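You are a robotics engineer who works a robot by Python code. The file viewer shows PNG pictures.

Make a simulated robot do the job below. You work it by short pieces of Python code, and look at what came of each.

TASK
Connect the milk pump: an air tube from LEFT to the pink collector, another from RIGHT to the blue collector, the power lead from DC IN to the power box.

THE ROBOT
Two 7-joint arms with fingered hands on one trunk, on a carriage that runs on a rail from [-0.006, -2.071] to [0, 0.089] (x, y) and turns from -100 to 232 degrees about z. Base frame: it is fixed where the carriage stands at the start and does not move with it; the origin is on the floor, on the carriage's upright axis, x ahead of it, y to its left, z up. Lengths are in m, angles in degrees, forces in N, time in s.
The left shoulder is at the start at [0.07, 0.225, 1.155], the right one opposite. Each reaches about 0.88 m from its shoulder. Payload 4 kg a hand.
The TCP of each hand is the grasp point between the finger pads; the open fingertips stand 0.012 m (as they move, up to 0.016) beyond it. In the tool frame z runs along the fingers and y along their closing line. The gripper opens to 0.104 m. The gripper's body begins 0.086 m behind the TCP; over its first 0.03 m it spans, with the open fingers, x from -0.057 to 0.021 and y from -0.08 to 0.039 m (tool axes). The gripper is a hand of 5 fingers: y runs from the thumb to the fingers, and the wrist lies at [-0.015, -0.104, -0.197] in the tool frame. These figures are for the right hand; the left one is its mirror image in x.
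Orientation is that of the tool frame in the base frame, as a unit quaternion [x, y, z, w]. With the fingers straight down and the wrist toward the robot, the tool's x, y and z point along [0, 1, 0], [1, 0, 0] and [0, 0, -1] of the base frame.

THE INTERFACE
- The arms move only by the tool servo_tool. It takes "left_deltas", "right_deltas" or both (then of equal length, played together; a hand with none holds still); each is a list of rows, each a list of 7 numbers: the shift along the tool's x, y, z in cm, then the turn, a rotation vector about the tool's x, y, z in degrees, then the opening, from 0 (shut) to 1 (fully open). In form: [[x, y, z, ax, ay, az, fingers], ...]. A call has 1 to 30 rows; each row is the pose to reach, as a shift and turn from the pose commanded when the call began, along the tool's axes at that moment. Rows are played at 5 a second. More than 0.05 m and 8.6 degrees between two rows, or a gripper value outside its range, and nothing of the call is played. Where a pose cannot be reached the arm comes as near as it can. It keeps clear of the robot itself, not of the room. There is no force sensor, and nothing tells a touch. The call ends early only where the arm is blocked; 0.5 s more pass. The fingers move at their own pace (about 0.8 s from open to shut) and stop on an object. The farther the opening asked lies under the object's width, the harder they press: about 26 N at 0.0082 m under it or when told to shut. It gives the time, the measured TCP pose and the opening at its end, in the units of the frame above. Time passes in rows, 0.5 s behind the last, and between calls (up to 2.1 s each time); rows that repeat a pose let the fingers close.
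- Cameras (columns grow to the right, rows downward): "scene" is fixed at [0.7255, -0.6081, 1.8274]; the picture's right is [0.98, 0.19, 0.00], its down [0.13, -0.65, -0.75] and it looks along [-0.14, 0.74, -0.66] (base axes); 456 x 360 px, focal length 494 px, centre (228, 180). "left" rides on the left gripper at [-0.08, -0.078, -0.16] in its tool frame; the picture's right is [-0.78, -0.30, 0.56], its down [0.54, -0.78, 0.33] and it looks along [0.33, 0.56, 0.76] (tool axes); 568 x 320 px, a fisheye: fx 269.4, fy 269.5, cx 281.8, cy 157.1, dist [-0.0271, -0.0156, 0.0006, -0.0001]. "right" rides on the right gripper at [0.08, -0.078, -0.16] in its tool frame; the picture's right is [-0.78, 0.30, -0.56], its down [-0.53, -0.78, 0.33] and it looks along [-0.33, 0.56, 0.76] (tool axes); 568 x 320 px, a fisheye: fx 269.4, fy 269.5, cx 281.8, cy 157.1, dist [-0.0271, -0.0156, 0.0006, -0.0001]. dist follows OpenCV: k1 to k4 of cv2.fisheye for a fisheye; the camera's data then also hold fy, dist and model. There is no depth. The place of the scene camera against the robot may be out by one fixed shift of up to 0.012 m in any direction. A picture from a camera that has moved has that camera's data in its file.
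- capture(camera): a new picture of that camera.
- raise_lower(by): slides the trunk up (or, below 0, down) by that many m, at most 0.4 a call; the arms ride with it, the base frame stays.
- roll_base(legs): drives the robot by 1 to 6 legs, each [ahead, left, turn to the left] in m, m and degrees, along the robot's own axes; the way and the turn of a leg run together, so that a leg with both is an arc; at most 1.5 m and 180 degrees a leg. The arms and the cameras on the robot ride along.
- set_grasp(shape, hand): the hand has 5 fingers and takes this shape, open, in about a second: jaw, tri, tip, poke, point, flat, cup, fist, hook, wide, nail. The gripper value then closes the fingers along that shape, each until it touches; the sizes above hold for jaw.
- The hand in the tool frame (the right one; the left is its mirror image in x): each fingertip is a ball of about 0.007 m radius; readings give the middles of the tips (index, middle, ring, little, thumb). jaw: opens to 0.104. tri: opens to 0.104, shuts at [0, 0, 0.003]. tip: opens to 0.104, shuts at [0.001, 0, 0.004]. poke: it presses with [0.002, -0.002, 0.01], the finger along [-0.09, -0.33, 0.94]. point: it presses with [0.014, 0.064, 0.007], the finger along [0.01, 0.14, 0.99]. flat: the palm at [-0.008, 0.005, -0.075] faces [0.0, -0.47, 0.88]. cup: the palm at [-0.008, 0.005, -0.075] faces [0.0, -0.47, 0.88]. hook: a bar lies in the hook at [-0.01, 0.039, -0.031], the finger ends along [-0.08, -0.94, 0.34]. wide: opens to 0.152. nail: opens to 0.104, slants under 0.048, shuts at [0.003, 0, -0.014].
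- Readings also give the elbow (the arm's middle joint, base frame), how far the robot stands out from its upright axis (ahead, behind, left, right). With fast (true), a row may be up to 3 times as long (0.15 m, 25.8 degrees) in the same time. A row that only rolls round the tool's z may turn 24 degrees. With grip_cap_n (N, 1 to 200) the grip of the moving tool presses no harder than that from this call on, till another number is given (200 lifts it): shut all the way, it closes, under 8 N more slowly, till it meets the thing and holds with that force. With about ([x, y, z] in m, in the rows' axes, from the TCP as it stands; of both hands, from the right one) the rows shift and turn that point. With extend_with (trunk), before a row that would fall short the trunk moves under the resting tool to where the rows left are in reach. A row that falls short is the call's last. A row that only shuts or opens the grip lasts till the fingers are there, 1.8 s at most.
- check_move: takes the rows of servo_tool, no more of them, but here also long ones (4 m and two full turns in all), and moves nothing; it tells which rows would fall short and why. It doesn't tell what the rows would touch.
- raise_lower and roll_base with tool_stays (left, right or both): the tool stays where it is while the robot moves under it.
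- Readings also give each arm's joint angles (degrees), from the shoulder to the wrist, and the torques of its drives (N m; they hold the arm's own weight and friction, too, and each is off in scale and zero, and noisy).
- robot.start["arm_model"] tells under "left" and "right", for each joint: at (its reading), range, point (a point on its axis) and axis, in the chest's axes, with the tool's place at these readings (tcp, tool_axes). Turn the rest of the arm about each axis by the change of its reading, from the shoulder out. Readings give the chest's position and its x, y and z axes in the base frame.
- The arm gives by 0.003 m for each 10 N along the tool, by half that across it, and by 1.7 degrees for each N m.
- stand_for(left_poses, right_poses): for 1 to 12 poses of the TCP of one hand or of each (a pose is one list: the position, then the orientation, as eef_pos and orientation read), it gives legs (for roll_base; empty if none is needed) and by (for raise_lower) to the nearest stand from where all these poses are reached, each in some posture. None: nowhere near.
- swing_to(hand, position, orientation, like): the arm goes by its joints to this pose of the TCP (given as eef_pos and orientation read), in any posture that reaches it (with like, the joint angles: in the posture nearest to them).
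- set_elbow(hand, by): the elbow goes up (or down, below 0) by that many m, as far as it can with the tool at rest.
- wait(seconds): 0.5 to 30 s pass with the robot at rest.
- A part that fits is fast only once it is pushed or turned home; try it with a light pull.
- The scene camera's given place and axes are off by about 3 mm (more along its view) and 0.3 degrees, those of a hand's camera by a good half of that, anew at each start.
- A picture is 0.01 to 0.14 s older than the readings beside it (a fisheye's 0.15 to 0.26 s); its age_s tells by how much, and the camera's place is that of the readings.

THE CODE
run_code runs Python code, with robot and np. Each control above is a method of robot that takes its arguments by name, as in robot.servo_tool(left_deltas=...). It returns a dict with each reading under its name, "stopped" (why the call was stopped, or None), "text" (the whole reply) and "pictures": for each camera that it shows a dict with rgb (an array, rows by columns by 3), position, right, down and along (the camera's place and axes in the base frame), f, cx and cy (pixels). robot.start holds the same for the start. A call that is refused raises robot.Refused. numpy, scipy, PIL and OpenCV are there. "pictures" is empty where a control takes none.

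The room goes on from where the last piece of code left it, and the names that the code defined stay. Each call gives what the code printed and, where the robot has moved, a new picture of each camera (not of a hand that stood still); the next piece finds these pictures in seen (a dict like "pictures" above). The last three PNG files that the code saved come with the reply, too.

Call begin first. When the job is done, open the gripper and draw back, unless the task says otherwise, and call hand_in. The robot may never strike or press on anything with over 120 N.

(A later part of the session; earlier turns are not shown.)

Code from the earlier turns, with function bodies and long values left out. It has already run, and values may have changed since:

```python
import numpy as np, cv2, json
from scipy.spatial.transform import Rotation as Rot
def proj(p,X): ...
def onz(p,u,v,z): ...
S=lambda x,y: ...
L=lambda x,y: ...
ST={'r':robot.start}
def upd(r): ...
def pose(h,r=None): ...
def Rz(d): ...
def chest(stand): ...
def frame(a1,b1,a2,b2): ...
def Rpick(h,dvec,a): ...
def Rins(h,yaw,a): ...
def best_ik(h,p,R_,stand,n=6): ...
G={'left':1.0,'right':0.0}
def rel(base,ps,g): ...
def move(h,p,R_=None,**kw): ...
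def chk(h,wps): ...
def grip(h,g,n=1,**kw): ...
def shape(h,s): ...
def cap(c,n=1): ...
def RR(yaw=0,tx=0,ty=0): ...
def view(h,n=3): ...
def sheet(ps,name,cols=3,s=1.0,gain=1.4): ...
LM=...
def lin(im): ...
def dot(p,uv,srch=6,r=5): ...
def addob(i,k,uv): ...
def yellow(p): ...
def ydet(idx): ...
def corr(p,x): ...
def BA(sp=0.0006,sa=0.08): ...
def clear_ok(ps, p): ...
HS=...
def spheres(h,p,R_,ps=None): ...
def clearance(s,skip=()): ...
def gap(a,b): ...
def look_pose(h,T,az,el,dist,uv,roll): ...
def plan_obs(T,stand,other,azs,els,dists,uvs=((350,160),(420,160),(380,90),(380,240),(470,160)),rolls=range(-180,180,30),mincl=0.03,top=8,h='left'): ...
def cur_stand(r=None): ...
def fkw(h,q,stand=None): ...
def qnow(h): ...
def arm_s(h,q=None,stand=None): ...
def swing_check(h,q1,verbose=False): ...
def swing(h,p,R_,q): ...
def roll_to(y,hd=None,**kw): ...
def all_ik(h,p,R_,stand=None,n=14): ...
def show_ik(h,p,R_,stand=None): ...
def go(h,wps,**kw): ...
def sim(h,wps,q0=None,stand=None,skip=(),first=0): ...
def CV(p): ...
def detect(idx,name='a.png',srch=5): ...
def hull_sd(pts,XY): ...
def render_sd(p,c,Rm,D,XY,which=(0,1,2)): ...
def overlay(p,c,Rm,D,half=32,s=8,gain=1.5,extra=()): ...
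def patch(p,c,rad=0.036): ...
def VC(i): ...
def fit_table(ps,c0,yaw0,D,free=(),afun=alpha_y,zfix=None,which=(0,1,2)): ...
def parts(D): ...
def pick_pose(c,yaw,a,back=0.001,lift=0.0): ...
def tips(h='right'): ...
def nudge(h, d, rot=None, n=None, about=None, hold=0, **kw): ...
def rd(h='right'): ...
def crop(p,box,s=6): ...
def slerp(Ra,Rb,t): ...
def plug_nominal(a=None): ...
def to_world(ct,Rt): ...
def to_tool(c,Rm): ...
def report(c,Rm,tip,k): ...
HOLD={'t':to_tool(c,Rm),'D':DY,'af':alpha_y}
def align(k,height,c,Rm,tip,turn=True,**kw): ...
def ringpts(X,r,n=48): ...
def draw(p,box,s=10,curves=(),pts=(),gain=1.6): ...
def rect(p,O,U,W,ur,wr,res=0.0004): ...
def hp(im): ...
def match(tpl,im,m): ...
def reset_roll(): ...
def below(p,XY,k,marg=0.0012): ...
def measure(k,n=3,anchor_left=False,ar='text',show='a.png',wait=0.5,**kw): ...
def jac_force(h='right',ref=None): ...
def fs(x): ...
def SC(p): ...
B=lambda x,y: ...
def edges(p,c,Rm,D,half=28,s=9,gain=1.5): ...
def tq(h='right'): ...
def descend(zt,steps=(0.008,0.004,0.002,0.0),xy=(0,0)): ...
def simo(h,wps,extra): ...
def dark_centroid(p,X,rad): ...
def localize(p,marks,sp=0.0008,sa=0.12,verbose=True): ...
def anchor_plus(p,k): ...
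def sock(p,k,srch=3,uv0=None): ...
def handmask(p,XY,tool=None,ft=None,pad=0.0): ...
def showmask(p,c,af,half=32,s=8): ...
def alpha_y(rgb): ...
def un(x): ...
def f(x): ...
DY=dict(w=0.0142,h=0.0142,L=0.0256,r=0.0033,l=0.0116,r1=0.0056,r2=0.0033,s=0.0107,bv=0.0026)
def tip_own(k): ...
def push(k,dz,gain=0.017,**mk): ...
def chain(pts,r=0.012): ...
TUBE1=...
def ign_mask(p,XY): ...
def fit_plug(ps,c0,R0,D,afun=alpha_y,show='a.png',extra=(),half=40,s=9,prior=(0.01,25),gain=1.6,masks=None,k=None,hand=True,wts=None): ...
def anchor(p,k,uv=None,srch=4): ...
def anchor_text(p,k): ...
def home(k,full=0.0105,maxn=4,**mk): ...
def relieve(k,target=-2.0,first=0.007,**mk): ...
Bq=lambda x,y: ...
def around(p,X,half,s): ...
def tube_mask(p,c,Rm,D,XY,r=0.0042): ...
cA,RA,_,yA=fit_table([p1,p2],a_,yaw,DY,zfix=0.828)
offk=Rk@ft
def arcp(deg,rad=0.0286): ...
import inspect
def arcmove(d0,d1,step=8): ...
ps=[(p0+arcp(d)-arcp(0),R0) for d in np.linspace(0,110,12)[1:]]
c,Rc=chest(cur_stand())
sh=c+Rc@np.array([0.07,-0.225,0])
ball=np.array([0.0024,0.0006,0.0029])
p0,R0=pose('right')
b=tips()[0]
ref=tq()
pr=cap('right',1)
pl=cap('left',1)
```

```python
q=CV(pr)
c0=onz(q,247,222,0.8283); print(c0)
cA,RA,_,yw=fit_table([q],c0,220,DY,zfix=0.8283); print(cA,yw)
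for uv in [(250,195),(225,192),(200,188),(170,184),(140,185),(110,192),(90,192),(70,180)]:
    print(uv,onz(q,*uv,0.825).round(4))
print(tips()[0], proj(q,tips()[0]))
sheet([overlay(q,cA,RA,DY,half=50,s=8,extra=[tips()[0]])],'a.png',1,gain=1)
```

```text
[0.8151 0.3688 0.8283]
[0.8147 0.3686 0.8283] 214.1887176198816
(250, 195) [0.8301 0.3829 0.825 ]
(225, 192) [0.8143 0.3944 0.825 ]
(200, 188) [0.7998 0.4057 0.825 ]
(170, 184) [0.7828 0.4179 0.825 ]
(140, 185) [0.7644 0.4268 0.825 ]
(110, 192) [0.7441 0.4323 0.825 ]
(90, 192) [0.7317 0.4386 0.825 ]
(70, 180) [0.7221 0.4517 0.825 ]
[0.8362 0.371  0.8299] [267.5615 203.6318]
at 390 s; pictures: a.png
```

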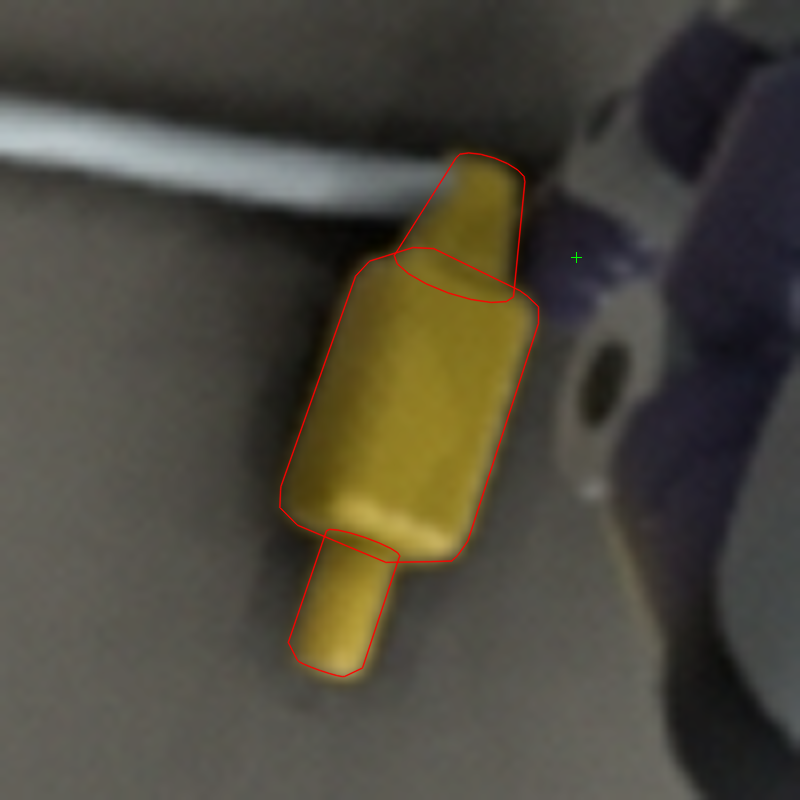

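```python
Jt=cA-RA[:,0]*0.0235; print(Jt)
def arc2(deg,rad=0.035): return np.array([Jt[0]+rad*np.cos(np.radians(deg)),Jt[1]+rad*np.sin(np.radians(deg)),0.8297])
nudge('right',[0.004,-0.004,0.0]); nudge('right',[0,0,0.026])
t=arc2(179)-tips()[0]; t[2]=0
print(clearance(spheres('right',pose('right')[0]+t-[0,0,0.026],pose('right')[1])[1:]))
sim('right',[(pose('right')[0]+t,pose('right')[1]),(pose('right')[0]+t-[0,0,0.026],pose('right')[1])],first=2)
nudge('right',t); print(tips()[0],arc2(179))
upd(robot.wait(seconds=0.5))
pr=cap('right',1); pl=cap('left',1)
q=CV(pr); cA,RA,_,yw=fit_table([q],cA,214,DY,zfix=0.8283); print(cA,yw)
b=tips()[0].copy(); b[2]=0.8297
sheet([overlay(q,cA,RA,DY,half=70,s=5,extra=[tips()[0],b]),around(CV(pl),cA,70,5)],'a.png',2,gain=1)
```

```text
[0.8341 0.3818 0.8283]
(0.025, 'table', 0)
sim: clear (0.031, 'pink', 3) gap 0.14 margin 42 err 0.0 q [ 51.  39. -27.  50.  31. -64.  24.]
[0.8003 0.3826 0.8572] [0.7991 0.3825 0.8297]
[ 1.032  -0.259   0.8283] -627.0198200807171
Traceback (most recent call last):
  File "code114", line 12, in <module>
    sheet([overlay(q,cA,RA,DY,half=70,s=5,extra=[tips()[0],b]),around(CV(pl),cA,70,5)],'a.png',2,gain=1)
                                                               ~~~~~~^^^^^^^^^^^^^^^^
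  File "code93", line 5, in around
    return cv2.resize(im,None,fx=s,fy=s,interpolation=cv2.INTER_CUBIC)
           ~~~~~~~~~~^^^^^^^^^^^^^^^^^^^^^^^^^^^^^^^^^^^^^^^^^^^^^^^^^
cv2.error: OpenCV(4.12.0) /io/opencv/modules/imgproc/src/resize.cpp:4208: error: (-215:Assertion failed) !ssize.empty() in function 'resize'
at 395 s; pictures: scene, right
```

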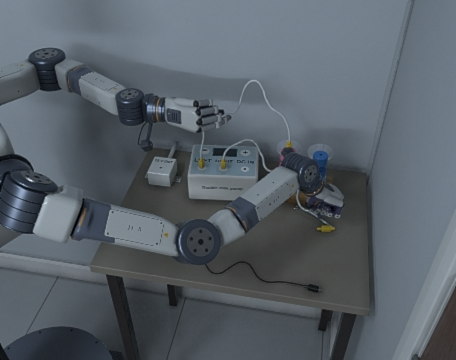

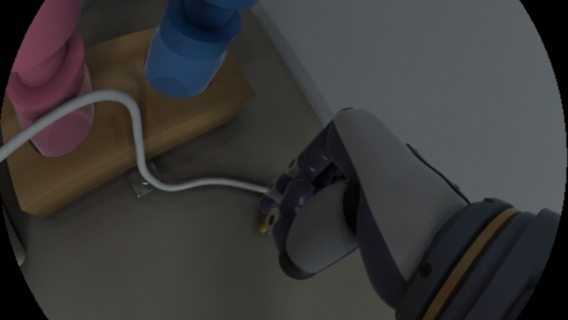

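```python
ps=cap('scene',3); S=CV(ps); L=CV(pl)
c0=np.array([0.8147,0.3686,0.8283])
cA,RA,_,yw=fit_table([L],c0,214,DY,zfix=0.8283); print(cA,yw)
cS,RS,_,yw2=fit_table([S],c0,214,DY,zfix=0.8283); print(cS,yw2)
b=tips()[0].copy(); b[2]=0.8297
sheet([overlay(S,cS,RS,DY,half=40,s=8,extra=[tips()[0],b]),overlay(L,cA,RA,DY,half=40,s=8,extra=[tips()[0],b])],'a.png',2,gain=1)
sheet([pl],'b.png',1,2)
```

```text
Traceback (most recent call last):
  File "code115", line 1, in <module>
    ps=cap('scene',3); S=CV(ps); L=CV(pl)
                         ~~^^^^
  File "code22", line 3, in CV
    def CV(p): return corr(p,CAL[p['cam']])
                             ~~~^^^^^^^^^^
KeyError: 'scene'
at 395 s; pictures: none, as the robot has not moved
```

```python
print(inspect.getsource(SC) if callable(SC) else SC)
S=SC(ps) if callable(SC) else dict(ps,position=ps['position']+SC); L=CV(pl)
c0=np.array([0.8147,0.3686,0.8283])
cA,RA,_,yw=fit_table([L],c0,214,DY,zfix=0.8283); print(cA,yw)
cS,RS,_,yw2=fit_table([S],c0,214,DY,zfix=0.8283); print(cS,yw2)
b=tips()[0].copy(); b[2]=0.8297
sheet([overlay(S,cS,RS,DY,half=40,s=8,extra=[tips()[0],b]),overlay(L,cA,RA,DY,half=40,s=8,extra=[tips()[0],b])],'a.png',2,gain=1)
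sheet([pl],'b.png',1,2)
```

```text
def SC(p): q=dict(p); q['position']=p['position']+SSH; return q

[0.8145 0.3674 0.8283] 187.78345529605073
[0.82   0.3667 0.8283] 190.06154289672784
at 395 s; pictures: a.png, b.png
```

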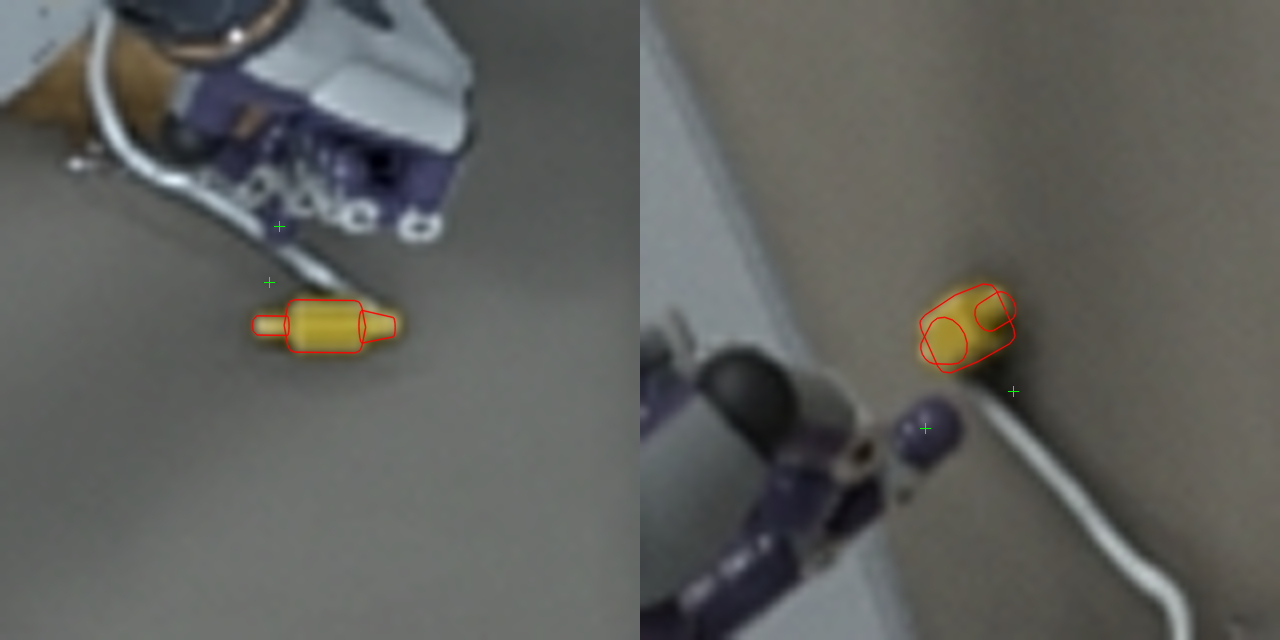

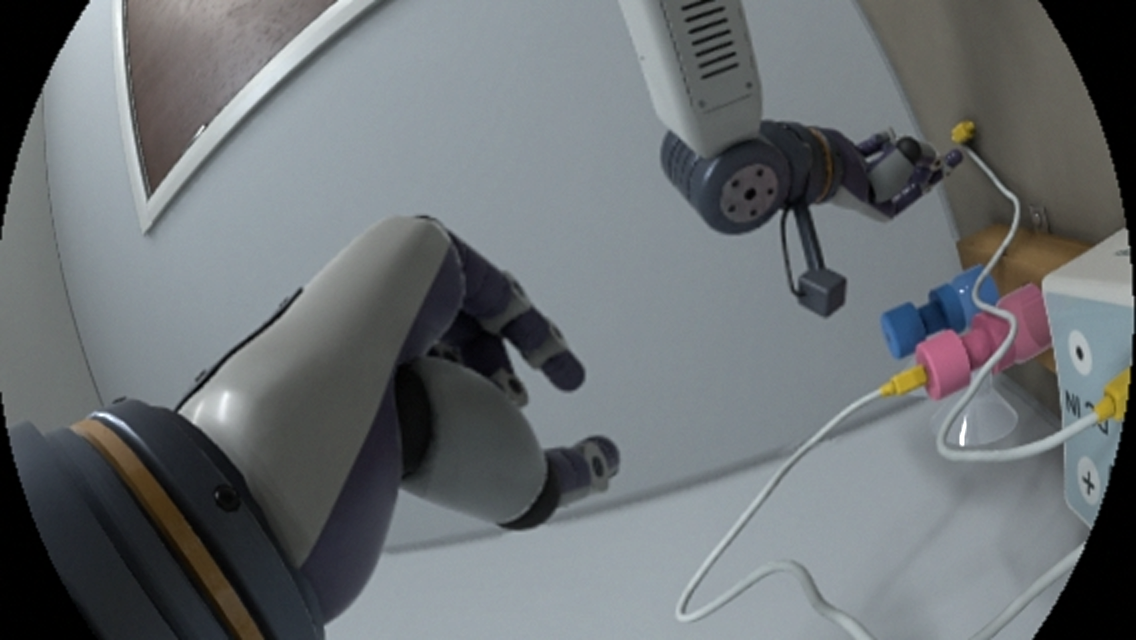

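```python
Jt=np.array([0.8425,0.371,0.8283])
for yw in (-100,-80,-60,-45,-30,-15):
    c=Jt+0.0235*Rz(yw)[:,0]
    for a in (-58,-45):
        p,R_=pick_pose(c,yw,a); b=best_ik('right',p,R_,cur_stand(),4)
        if b is None: print(yw,a,'no ik'); continue
        s=spheres('right',p,R_,b[2]); print(yw,a,b[0].round(0),round(b[1]),clearance(s[1:],('table',)),clearance(s[1:]),round(gap(s,TUBE1),3))
```

```text
-100 -58 no ik
-100 -45 no ik
-80 -58 no ik
-80 -45 no ik
-60 -58 [ 58.  21.   2.  30. -29. -60.  11.] 28 (-0.005, 'pink', 4) (-0.005, 'pink', 4) 0.04
-60 -45 [ 69.  15.  30.   7. -81. -53.  22.] 5 (-0.021, 'pink', 4) (-0.021, 'pink', 4) 0.017
-45 -58 [ 52.  31. -17.  43.  -1. -57.   1.] 41 (0.033, 'pink', 4) (0.025, 'table', 0) 0.065
-45 -45 [ 50.  17.  11.  41. -39. -52.  -7.] 39 (0.013, 'stand', 4) (0.013, 'stand', 4) 0.056
-30 -58 [ 47.  30.  -4.  47.   6. -52. -23.] 45 (0.041, 'wallX', 0) (0.025, 'table', 0) 0.1
-30 -45 [ 62.  46. -73.  51.  21. -47.  18.] 49 (0.039, 'stand', 0) (0.02, 'table', 0) 0.095
-15 -58 [ 46.  36. -12.  47.  30. -47. -41.] 45 (0.042, 'wallX', 0) (0.025, 'table', 0) 0.137
-15 -45 [ 40.  33.  -9.  55.  12. -42. -35.] 53 (0.039, 'stand', 0) (0.02, 'table', 0) 0.126
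at 395 s; pictures: none, as the robot has not moved
```

```python
def ballpath(pts):
    p0,R0=pose('right'); b=tips()[0]
    return upd(robot.servo_tool(right_deltas=rel((p0,R0),[(p0+np.array(x)-b,R0) for x in pts],G['right'])))
def look2(c0,yw0,name='a.png'):
    global cA,RA,ywA
    upd(robot.wait(seconds=0.5)); S=SC(cap('scene',3)); L=CV(cap('left',2)); Q=CV(cap('right',2))
    cA,RA,_,ywA=fit_table([S],c0,yw0,DY,zfix=0.8283); print('plug',cA,round(ywA,1),'joint',cA-RA[:,0]*0.0235,'ball',tips()[0])
    sheet([overlay(S,cA,RA,DY,half=40,s=6,extra=[tips()[0]]),overlay(L,cA,RA,DY,half=40,s=6,extra=[tips()[0]]),overlay(Q,cA,RA,DY,half=80,s=3,extra=[tips()[0]])],name,3,gain=1)
nudge('right',[0,0,-0.020]); ref=tq()
nudge('right',[0,0,0.8305-tips()[0][2]]); print(tips()[0],jac_force(ref=ref))
ballpath([arc2(d,r) for d,r in zip(np.linspace(170,235,9),[0.041,0.038]+[0.036]*7)]); print(jac_force(ref=ref),arc2(235,0.036))
look2(Jt+0.0235*Rz(255)[:,0],255)
```

```text
[0.8003 0.382  0.8294] [-0.8 -0.5  1.6]
[-0.2  0.5 -0.5] [0.8219 0.3415 0.8297]
plug [ 0.8126 -0.0163  0.8283] -944.4 joint [ 0.8294 -0.0327  0.8283] ball [0.8215 0.3415 0.8315]
at 399 s; pictures: scene, right, a.png
```

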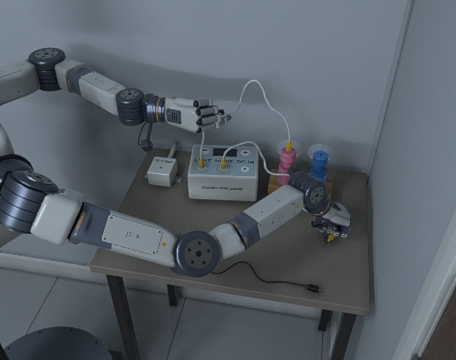

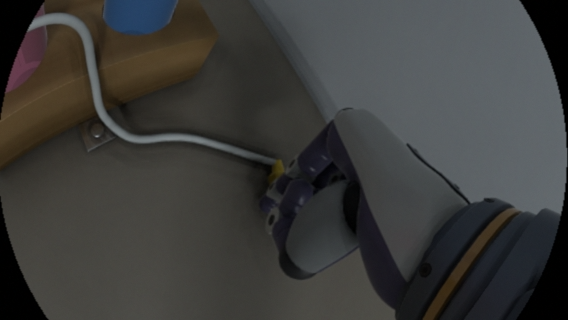

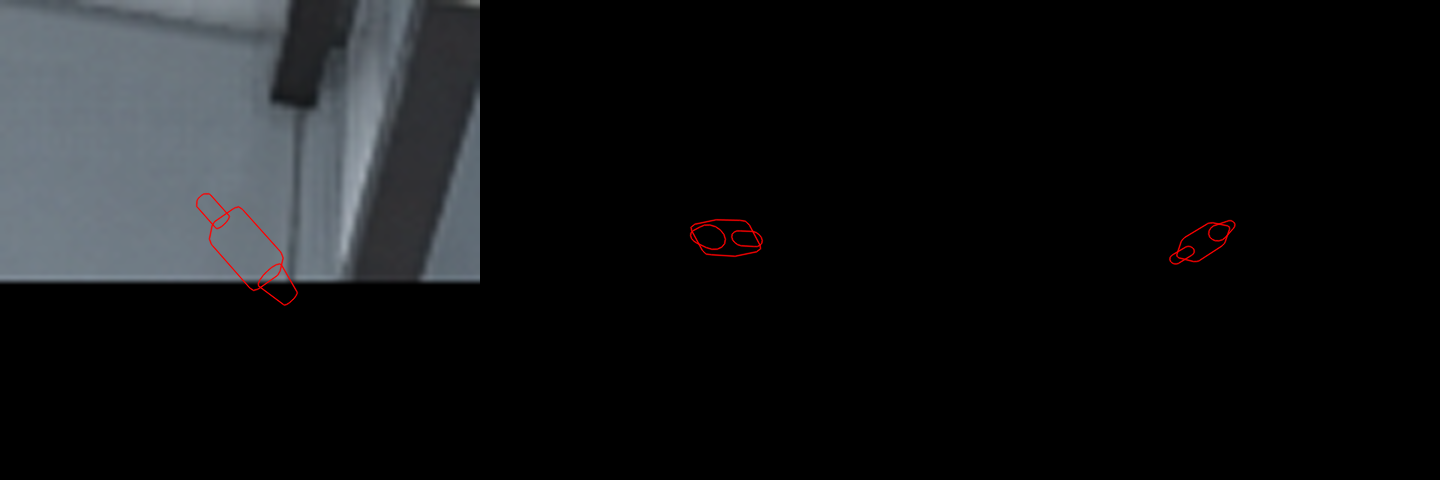

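```python
def look3(c0,yw0,name='a.png',wait=True):
    if wait: upd(robot.wait(seconds=0.5))
    global S,L,Q
    S=SC(cap('scene',3)); L=CV(cap('left',2)); Q=CV(cap('right',2))
    sheet([overlay(S,c0,Rz(yw0),DY,half=30,s=8,extra=[tips()[0]]),overlay(L,c0,Rz(yw0),DY,half=30,s=8,extra=[tips()[0]]),overlay(Q,c0,Rz(yw0),DY,half=60,s=4,extra=[tips()[0]])],name,3,gain=1)
look3(Jt+0.0235*Rz(258)[:,0],258,wait=False)
```

```text
at 399 s; pictures: a.png
```

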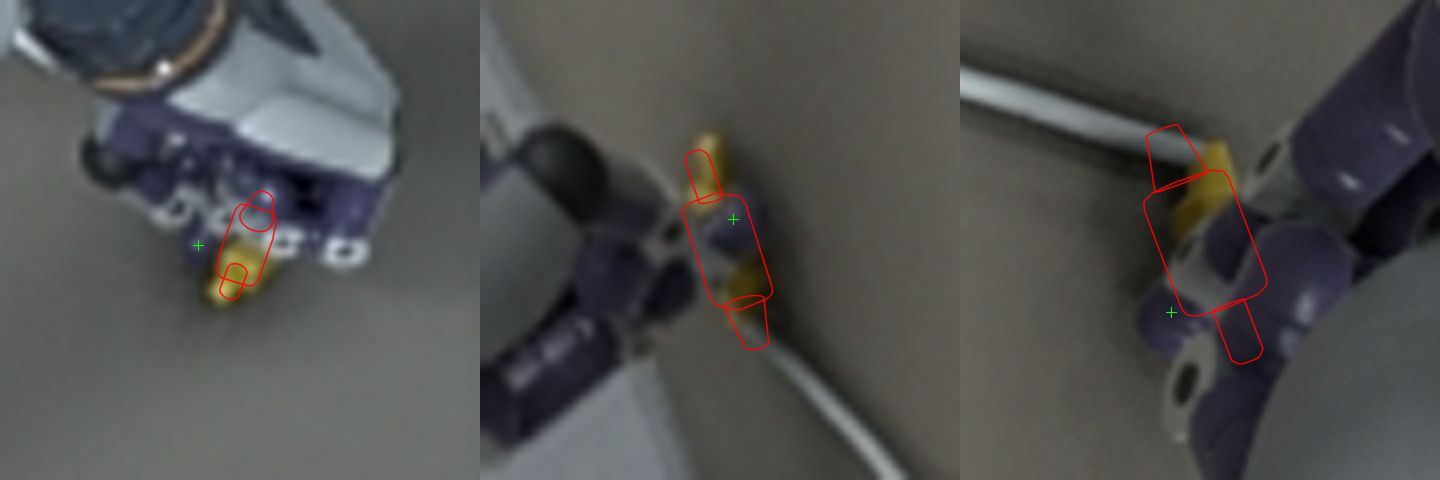

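```python
c0=Jt+0.0235*Rz(258)[:,0]
def px(p,c,half,s,x,y):
    uv=proj(p,c); return (int(uv[0])-half+(x+0.5)/s-0.5, int(uv[1])-half+(y+0.5)/s-0.5)
j=onz(Q,*px(Q,c0,60,4,1215-960,146),0.8283); n=onz(S,*px(S,c0,30,8,216,298),0.8283); print(j,n,np.linalg.norm(j-n),np.degrees(np.arctan2(*(n-j)[[1,0]])))
b=tips()[0]; print(np.linalg.norm((b-j)[:2]),np.degrees(np.arctan2(*(b-j)[[1,0]]))%360)
```

```text
[0.8518 0.3628 0.8283] [0.8285 0.3217 0.8283] 0.04725883946601441 -119.48906026502146
0.0370627570059478 215.16085632297953
at 399 s; pictures: none, as the robot has not moved
```

```python
Jt=np.array([0.853,0.361,0.8283]); ref=tq()
ballpath([arc2(d,0.0365) for d in np.linspace(222,272,8)]); print(jac_force(ref=ref),arc2(272,0.0365),tips()[0],clearance(arm_s('right')[1:],('table',)))
c0=Jt+0.0235*Rz(295)[:,0]; look3(c0,295)
```

```text
[ 1.   0.3 -1.2] [0.8543 0.3245 0.8297] [0.8548 0.3237 0.8296] (0.02, 'wallX', 0)
at 402 s; pictures: scene, right, a.png
```

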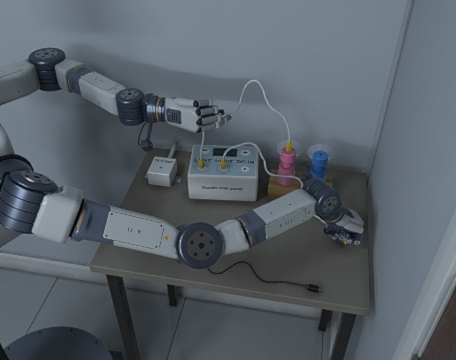

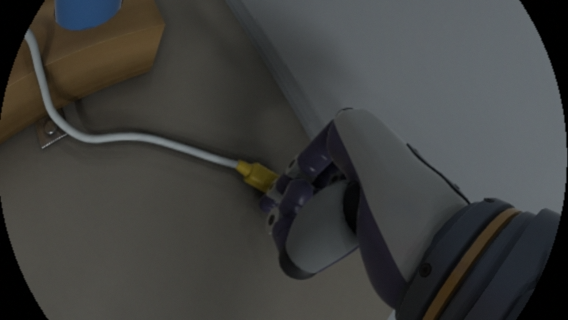

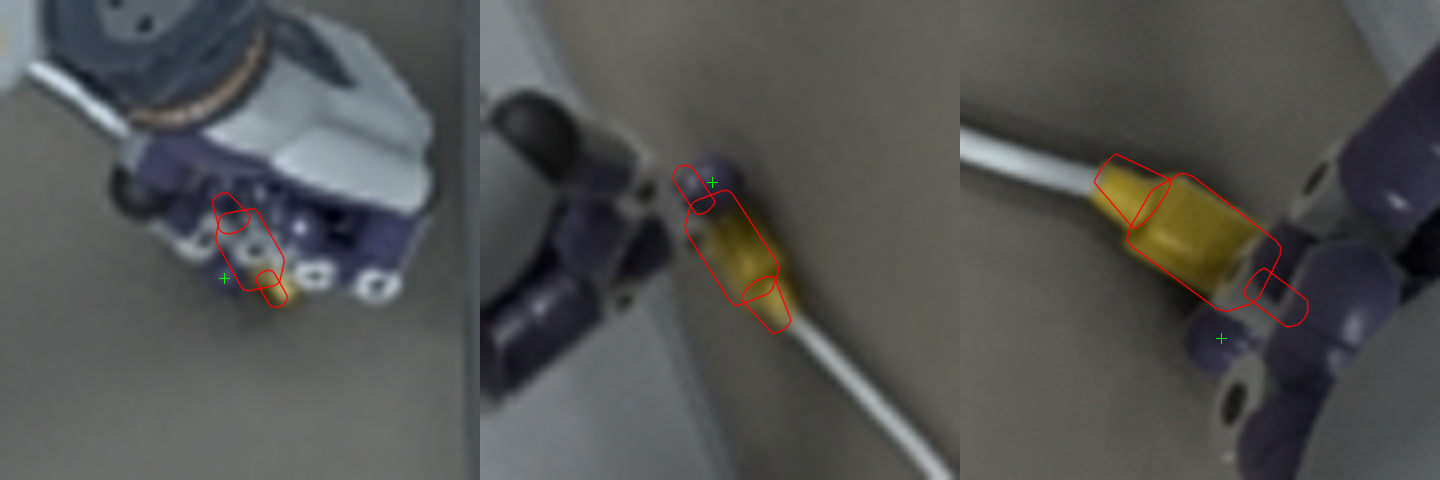

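```python
Jt=np.array([0.852,0.359,0.8283])
for yaw,tx in [(30,4),(30,-2),(30,-8),(20,-2),(40,-2),(10,-2)]:
    R_=RR(yaw,tx); p=arc2(303,0.0365)-R_@ball; b=best_ik('right',p,R_,cur_stand(),3)
    print(yaw,tx,clearance(spheres('right',p,R_),('table',)),None if b is None else (b[0].round(0),round(b[1])))
print(HS, qnow('right'))
```

```text
30 4 (0.001, 'wallX', 1) (array([ 68.,  45., -63.,  26.,  67., -49.,  12.]), 24)
30 -2 (0.006, 'wallX', 1) (array([ 80.,  15., 107.,  40., 110.,  40., 140.]), 32)
30 -8 (0.012, 'wallX', 1) (array([ 49.,  50., -36.,  49.,  40., -45.,  25.]), 47)
20 -2 (0.009, 'wallX', 1) (array([ 50.,  31.,   8.,  41.,   3., -59.,  14.]), 39)
40 -2 (0.004, 'wallX', 1) (array([ 67.,  52., -71.,  36.,  78., -40.,   5.]), 34)
10 -2 (0.012, 'wallX', 1) (array([ 53.,  39., -23.,  41.,  18., -60.,  40.]), 39)
[[ 0.     0.    -0.012  0.024]
 [-0.018  0.008 -0.055  0.042]
 [-0.017 -0.015 -0.1    0.048]
 [-0.015 -0.07  -0.15   0.048]
 [-0.015 -0.104 -0.197  0.055]
 [ 0.08  -0.078 -0.165  0.028]] [ 52.8  42.6 -22.1  40.9  35.9 -59.9  12.3]
at 402 s; pictures: none, as the robot has not moved
```

```python
R1=RR(14,-8); p=arc2(303,0.0365)-R1@ball; print(clearance(spheres('right',p,R1),('table',)),clearance(spheres('right',p,R1)[1:]))
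p0,R0=pose('right'); b=tips()[0]
sim('right',[(b-R1@ball+[0,0,.001],R1),(p,R1)],first=1)
nudge('right',[-0.002,-0.002,0.003]); b=tips()[0]
nudge('right',[0,0,0],rot=np.degrees(Rot.from_matrix(R1@R0.T).as_rotvec()),about=b); print(tips()[0],qnow('right'))
ref=tq()
ballpath([arc2(d,0.0365) for d in np.linspace(272,302,6)]); print(jac_force(ref=ref),arc2(302,0.0365),tips()[0],clearance(arm_s('right')[1:],('table',)))
c0=Jt+0.0235*Rz(326)[:,0]; look3(c0,326)
```

```text
(0.017, 'wallX', 1) (0.017, 'wallX', 0)
sim: clear (0.017, 'wallX', 0) gap 0.187 margin 44 err 0.0 q [ 47.  42. -24.  49.  17. -56.  42.]
[0.8516 0.3227 0.8352] [ 41.6  44.1 -21.3  58.7  16.7 -60.3  45.3]
[ 1.4  0.1 -0.6] [0.8713 0.328  0.8297] [0.8708 0.3278 0.8253] (0.017, 'wallX', 0)
at 407 s; pictures: scene, right, a.png
```

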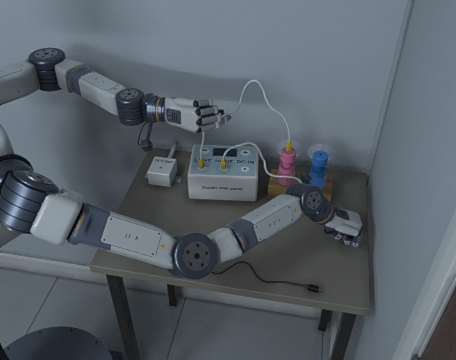

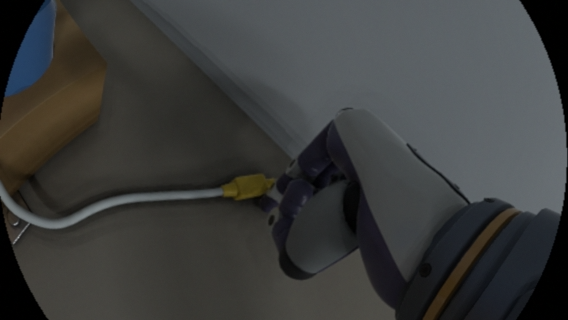

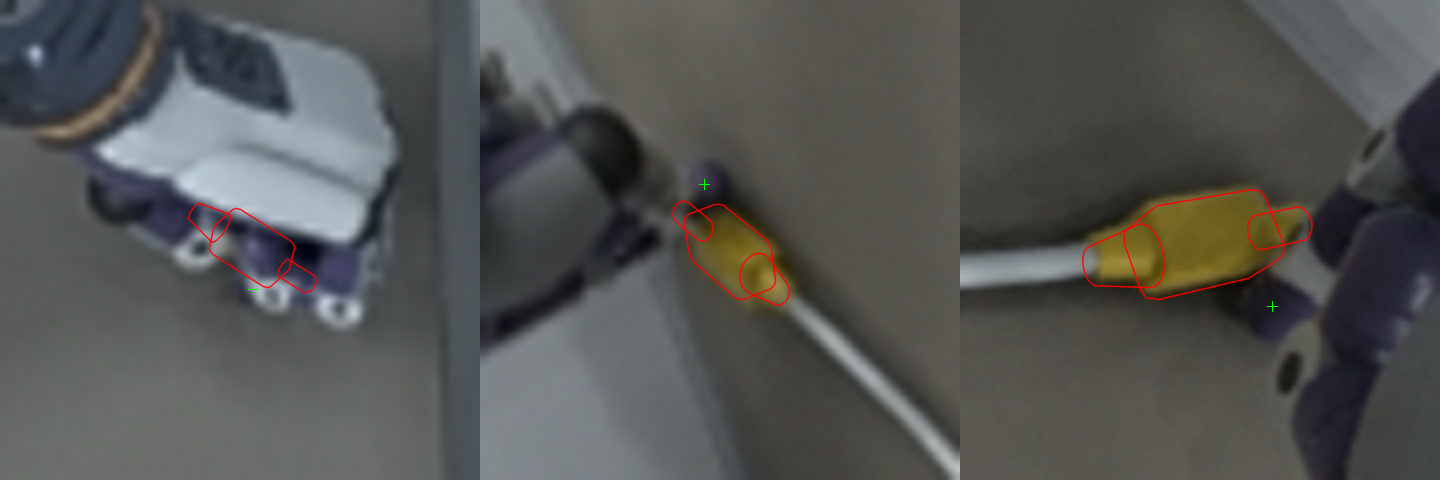

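```python
print(pose('right')[0],ST['r']['right_fingertips'][0])
nudge('right',[-0.003,-0.004,0.004]); nudge('right',[-0.02,-0.03,0.05],n=5)
move('right',np.array([0.80,0.27,0.92]),RR(30,-8))
shape('right','tip'); grip('right',0.30)
upd(robot.wait(seconds=0.5)); Q=CV(cap('right',3)); S=SC(cap('scene',3))
cA,RA,_,ywA=fit_table([Q],Jt+0.0235*Rz(326)[:,0],326,DY,zfix=0.8283); print(cA,ywA)
cS,RS,_,yw2=fit_table([S],cA,326,DY,zfix=0.8283); print(cS,yw2)
sheet([overlay(Q,cA,RA,DY,half=40,s=8),overlay(S,cS,RS,DY,half=40,s=8)],'a.png',2,gain=1)
```

```text
[0.8718 0.3251 0.8299] [0.0029, 0.0011, 0.0034]
right at [0.7997 0.2697 0.922 ] err mm [-0.3 -0.3  2. ] deg 0.28 q [26.6, 60.2, -11.3, 85.9, 37.2, -66.6, 34.3] elbow [0.5338, -0.0727, 1.0321]
[0.8724 0.3458 0.8283] 325.43873611051106
[0.8732 0.3471 0.8283] 320.4412220503246
at 414 s; pictures: scene, right, a.png
```

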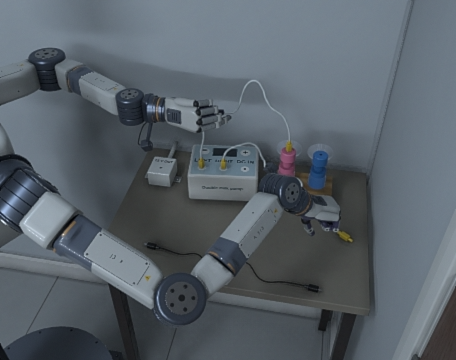

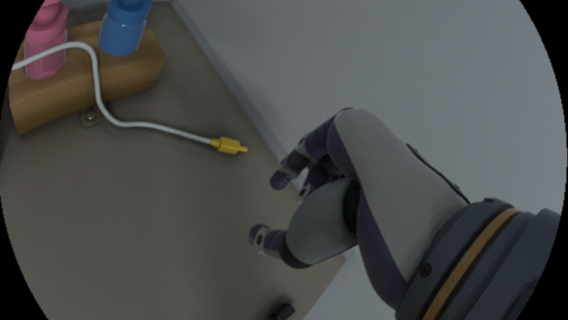

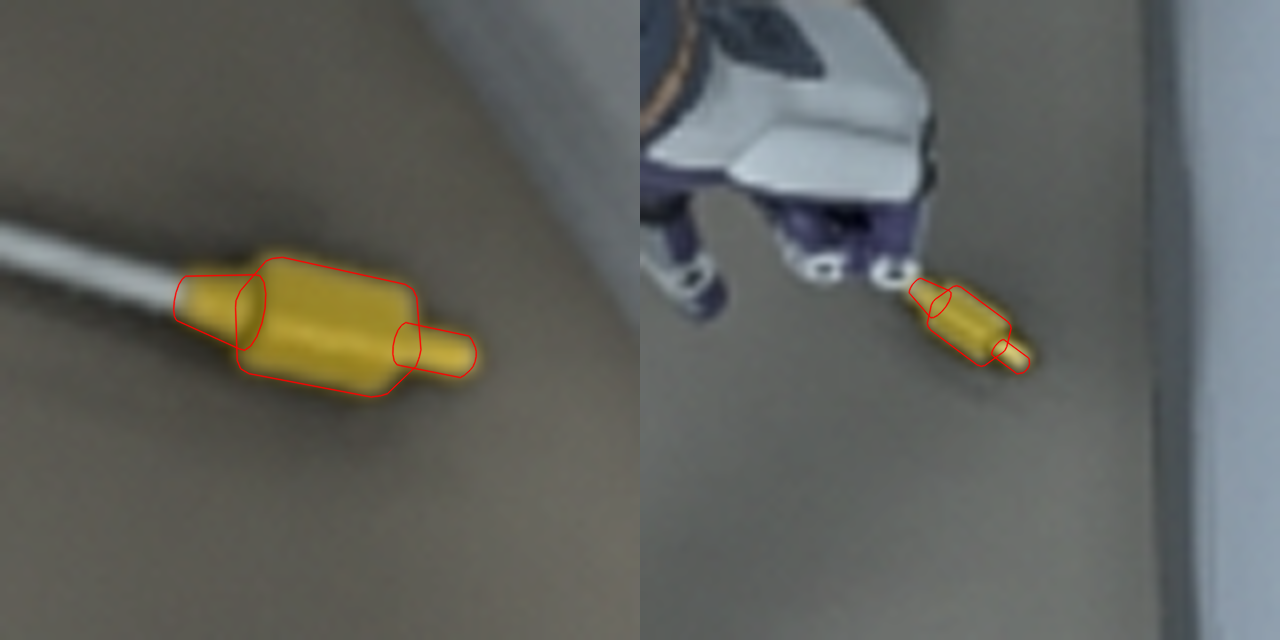

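```python
A=-58
p,R_=pick_pose(cA,ywA,A,back=0.0005)
wps=[(p+[-0.015,-0.01,0.06],R_),(p+[0,0,0.022],R_)]
sim('right',wps+[(p,R_)],first=1); simo('right',wps+[(p,R_)],TUBE1)
print(chk('right',wps+[(p,R_)])[:300])
```

```text
sim: clear (0.025, 'table', 0) gap 0.141 margin 43 err 0.0 q [ 53.  41. -37.  45.  22. -49.  -3.]
  gap to tubes 0.092
every row is in reach
right fingertips at the last pose, as now bent (base frame): [[0.885, 0.364, 0.829], [0.854, 0.355, 0.876], [0.86, 0.346, 0.892], [0.865, 0.342, 0.903], [0.859, 0.327, 0.83]]
at 414 s; pictures: scene
```

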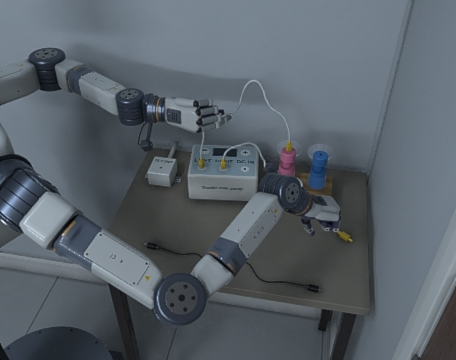

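```python
go('right',wps)
upd(robot.wait(seconds=0.5)); Q=CV(cap('right',3)); L=CV(cap('left',3))
cA,RA,_,ywA=fit_table([Q],cA,ywA,DY,zfix=0.8283); print(cA,ywA)
cF,RF,_,ywF=fit_table([Q],cA,ywA,DY); print('free z',cF,ywF)
T=tips(); mid=(T[0]+T[4])/2; print('mid',mid,'tips',T[0],T[4])
sheet([overlay(Q,cA,RA,DY,half=70,s=5,extra=[T[0],T[4],mid,np.r_[T[0][:2],0.8283],np.r_[T[4][:2],0.8283]]),overlay(L,cA,RA,DY,half=35,s=10,extra=[T[0],T[4]])],'a.png',2,gain=1)
```

```text
right at [0.8701 0.3476 0.8524] err mm [-0.2292  0.3912 -1.2226] deg 0.3 q [52.7, 42.1, -34.4, 48.9, 21.6, -52.8, -3.4] elbow [0.5303, 0.0675, 1.031]
   clear (0.019, 'table', 0) 0.16
[0.8702 0.3458 0.8283] 326.29304212950507
free z [0.8875 0.3435 0.816 ] 324.3384994534712
mid [0.8713 0.3461 0.8492] tips [0.8845 0.3646 0.8491] [0.8582 0.3275 0.8493]
at 417 s; pictures: scene, right, a.png
```

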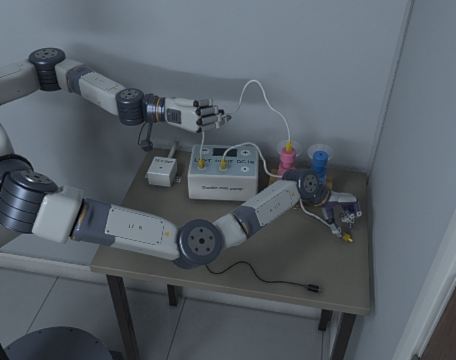

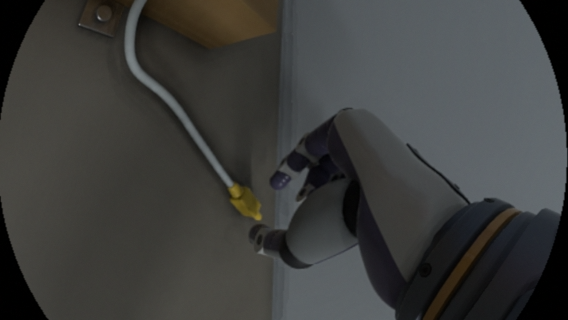

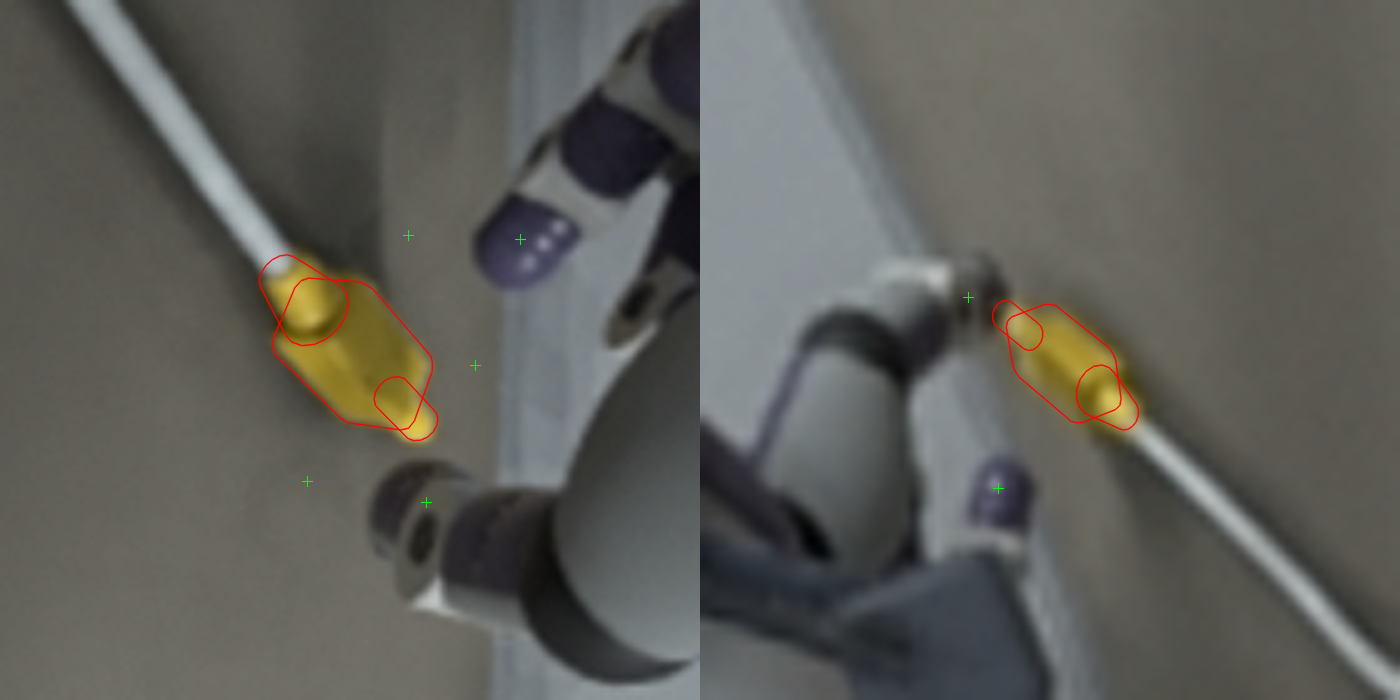

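```python
nudge('right',[0,0,-0.010]); 
descend(0.8312,steps=(0.006,0.003,0.0015,0.0))
upd(robot.wait(seconds=0.5)); Q=CV(cap('right',3)); L=CV(cap('left',3)); S=SC(cap('scene',4))
T=tips(); mid=(T[0]+T[4])/2; print('mid',mid,'tips',T[0],T[4])
cA,RA,_,ywA=fit_table([Q],cA,ywA,DY,zfix=0.8283); print(cA,ywA)
cB,RB,_,ywB=fit_table([Q],cA,ywA,DY,zfix=mid[2]); print('at ball z',cB,ywB)
sheet([overlay(Q,cA,RA,DY,half=50,s=5,extra=[T[0],T[4],mid]),overlay(L,cA,RA,DY,half=25,s=10,extra=[T[0],T[4]]),overlay(S,cA,RA,DY,half=25,s=10,extra=[T[0],T[4]])],'a.png',3,gain=1)
```

```text
z 0.8372 read [0.8697 0.3469 0.8371] F [-0. -0. -0.]
  z 0.8342 read [0.8703 0.3493 0.8351] F [ 0.4  0.8 -0.8]
  z 0.8327 read [0.87   0.3479 0.8322] F [ 0.9  0.3 -1. ]
  z 0.8312 read [0.8714 0.3476 0.833 ] F [ 2.1  1.1 -0.9]
mid [0.8727 0.3461 0.8297] tips [0.8858 0.3646 0.8296] [0.8596 0.3275 0.8298]
[0.8714 0.3449 0.8283] 326.94718156789446
at ball z [0.8691 0.3452 0.8297] 327.3743257877893
at 420 s; pictures: scene, right, a.png
```

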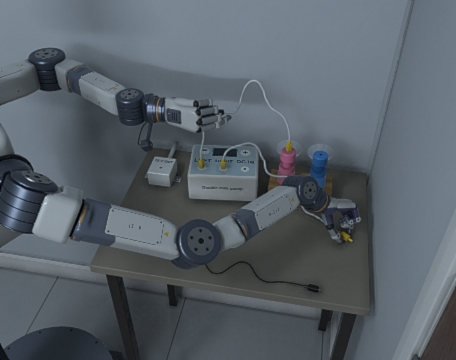

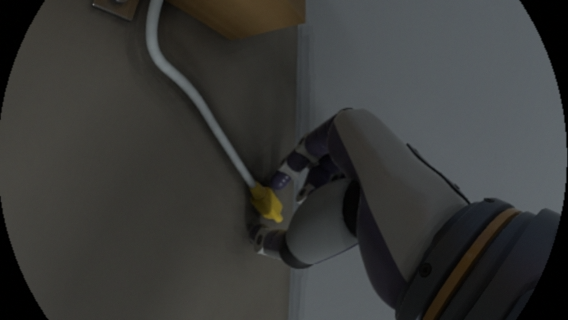

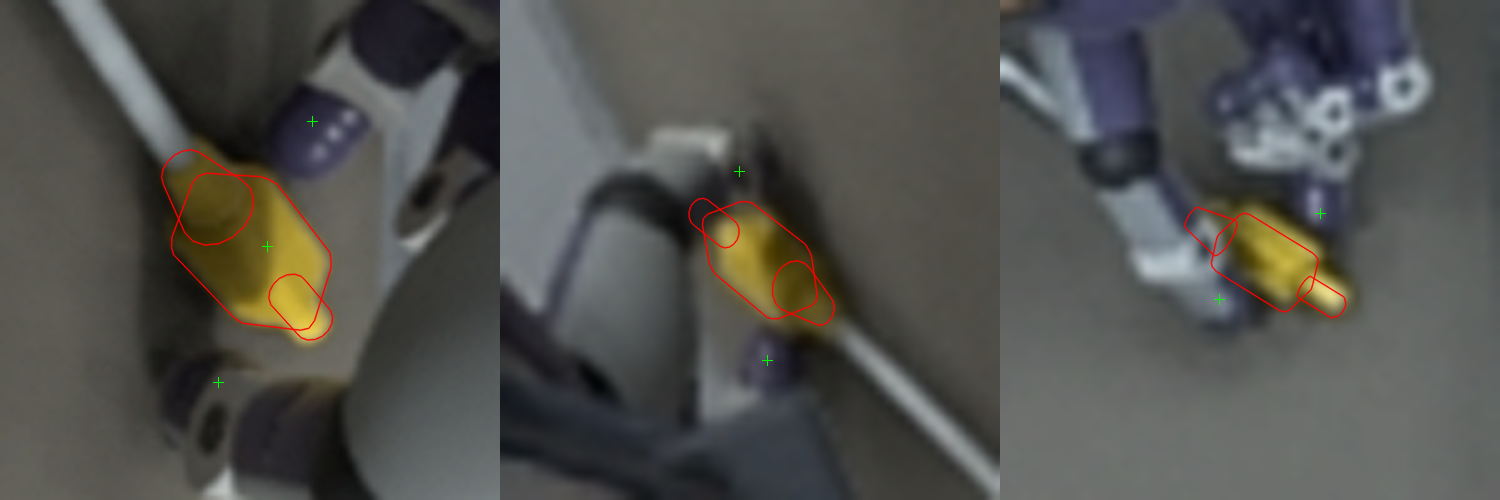

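```python
ref=tq()
for i in range(4):
    nudge('right',[-0.0006 if i==0 else 0,0.0004 if i==0 else 0,-0.001]); F=jac_force(ref=ref); T=tips(); print(pose('right')[0],T[0][2].round(4),T[4][2].round(4),F)
    if F[2]>1.8: break
```

```text
[0.8714 0.3476 0.8321] 0.8287 0.8289 [ 0.8 -0.4  0.3]
[0.8697 0.349  0.8324] 0.8297 0.8304 [0.8 0.3 1.7]
[0.8698 0.3489 0.8326] 0.8299 0.8297 [ 1.2 -0.5  3.4]
at 422 s; pictures: scene
```

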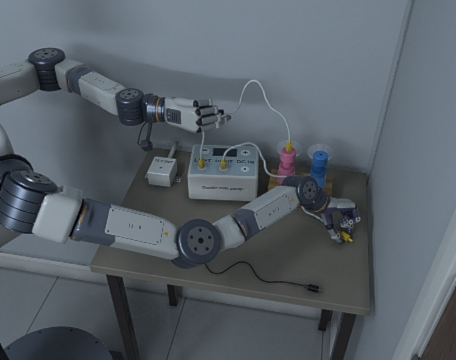

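```python
nudge('right',[0,0,0.0011]); print(jac_force(ref=ref))
grip('right',0.19); r=grip('right',0.0,2,grip_cap_n=20); print(r['right_width'],r['right_fingertips'][0],r['right_fingertips'][4],jac_force(ref=ref))
r=nudge('right',[-0.002,0.001,0.02]); print(r['right_width'],r['right_fingertips'][0],r['right_fingertips'][4])
upd(robot.wait(seconds=0.5)); Q=CV(cap('right',3)); L=CV(cap('left',3)); S=SC(cap('scene',3))
c,Rm=to_world(*plug_nominal(A)); T=tips()
sheet([overlay(Q,c,Rm,DY,half=50,s=5,extra=[T[0],T[4]]),overlay(L,c,Rm,DY,half=25,s=10,extra=[T[0],T[4]]),overlay(S,c,Rm,DY,half=25,s=10,extra=[T[0],T[4]])],'a.png',3,gain=1)
```

```text
[-0.7 -0.7  3.4]
0.017 [0.0009, 0.0118, 0.0029] [0.0006, -0.0104, 0.0012] [-0.2  0.8  3.4]
0.0164 [0.0012, 0.0128, 0.0028] [0.0008, -0.0103, 0.0024]
at 426 s; pictures: scene, right, a.png
```

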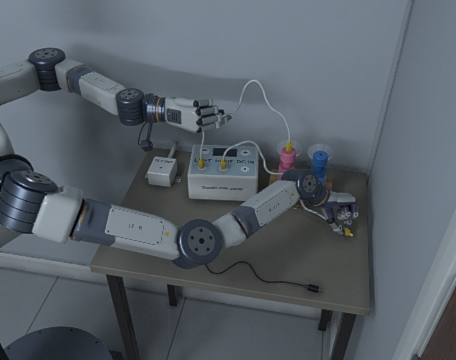

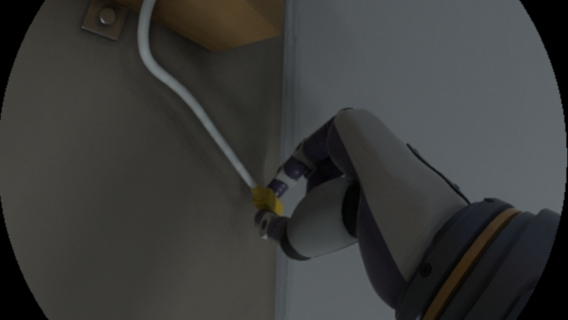

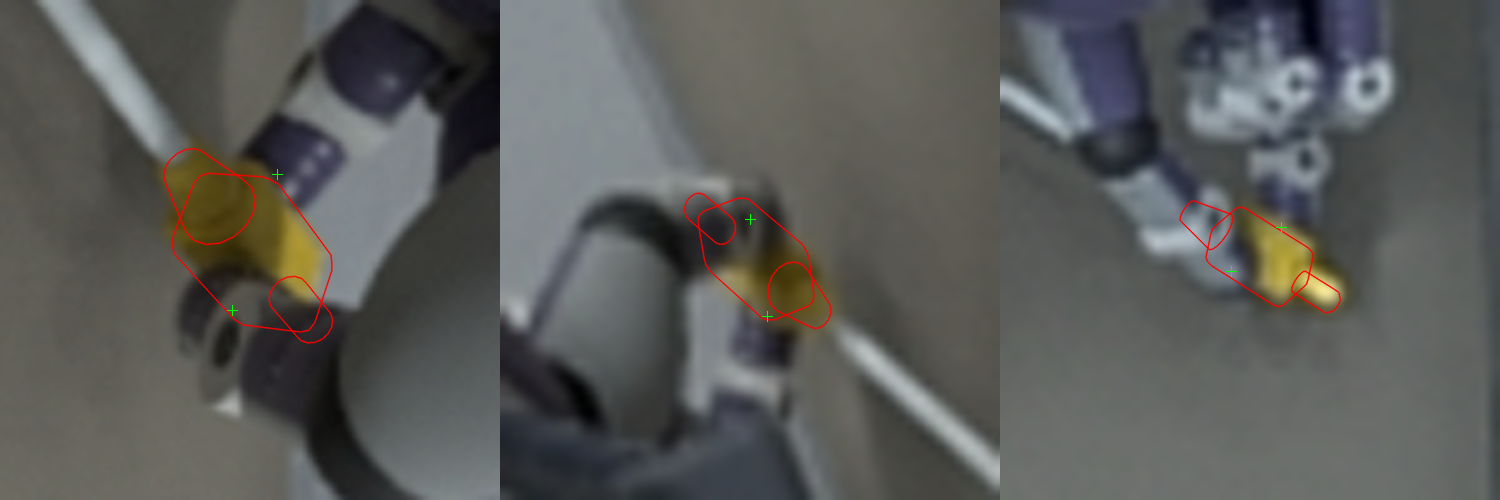

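```python
ct,Rt=plug_nominal(A); ct=ct+[0,0.0012,-0.0008]; HOLD['t']=(ct,Rt); HOLD['D']=DY; HOLD['af']=alpha_y; HOLD['tube']=False
def ins_pose(k,yaw,h,a=None,D=None):
    a=A if a is None else a; D=D or HOLD['D']; R_=Rins('right',yaw,a); ct,Rt=HOLD['t']
    tipt=ct+Rt[:,0]*(D['L']/2+D['l']); return LM[k]+[0,0,h]-R_@tipt,R_
p1,R1=ins_pose('blue',20,0.012); p0,R0=pose('right')
wps=[(np.array([0.845,0.345,0.93]),R0),(np.array([0.83,0.37,1.03]),slerp(R0,R1,0.5)),(p1+[0.015,-0.06,0.025],R1),(p1+[0,0,0.012],R1)]
sim('right',wps,first=1); simo('right',wps,TUBE1); print(chk('right',wps)[:200]); print(p1)
```

```text
sim: clear (0.025, 'blue', 0) gap 0.126 margin 45 err 0.0 q [ 52.  36.  -5.  57.  56. -52.  40.]
  gap to tubes 0.058
every row is in reach
right fingertips at the last pose, as now bent (base frame): [[0.794, 0.501, 1.031], [0.8, 0.442, 1.056], [0.803, 0.427, 1.046], [0.804, 0.417, 1.038], [0.772, 0.492, 1.032]]
[0.7815 0.4937 1.0193]
at 426 s; pictures: scene
```

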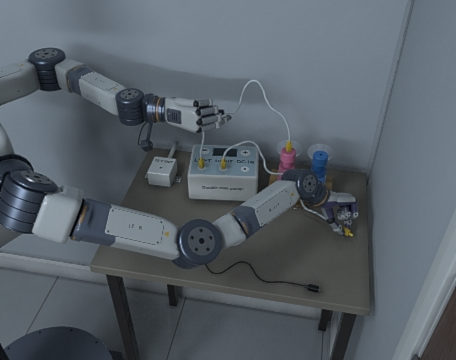

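```python
r=go('right',wps[:3]); print(r['right_width'],r['right_fingertips'][0],r['right_fingertips'][4])
upd(robot.wait(seconds=0.5)); Q=CV(cap('right',2)); L=CV(cap('left',2)); S=SC(cap('scene',2))
c,Rm=to_world(*HOLD['t'])
sheet([overlay(Q,c,Rm,DY,half=100,s=3),overlay(L,c,Rm,DY,half=100,s=3),overlay(S,c,Rm,DY,half=100,s=3)],'a.png',3,gain=1)
```

```text
right at [0.7986 0.4345 1.045 ] err mm [2.058  0.8247 0.6836] deg 0.5 q [47.2, 39.4, 4.2, 62.8, 57.1, -59.1, 37.7] elbow [0.5195, 0.0582, 1.0126]
   clear (0.059, 'blue', 0) 0.171
0.0139 [0.0012, 0.0128, 0.0028] [0.0002, -0.0107, 0.0017]
at 431 s; pictures: scene, right, a.png
```

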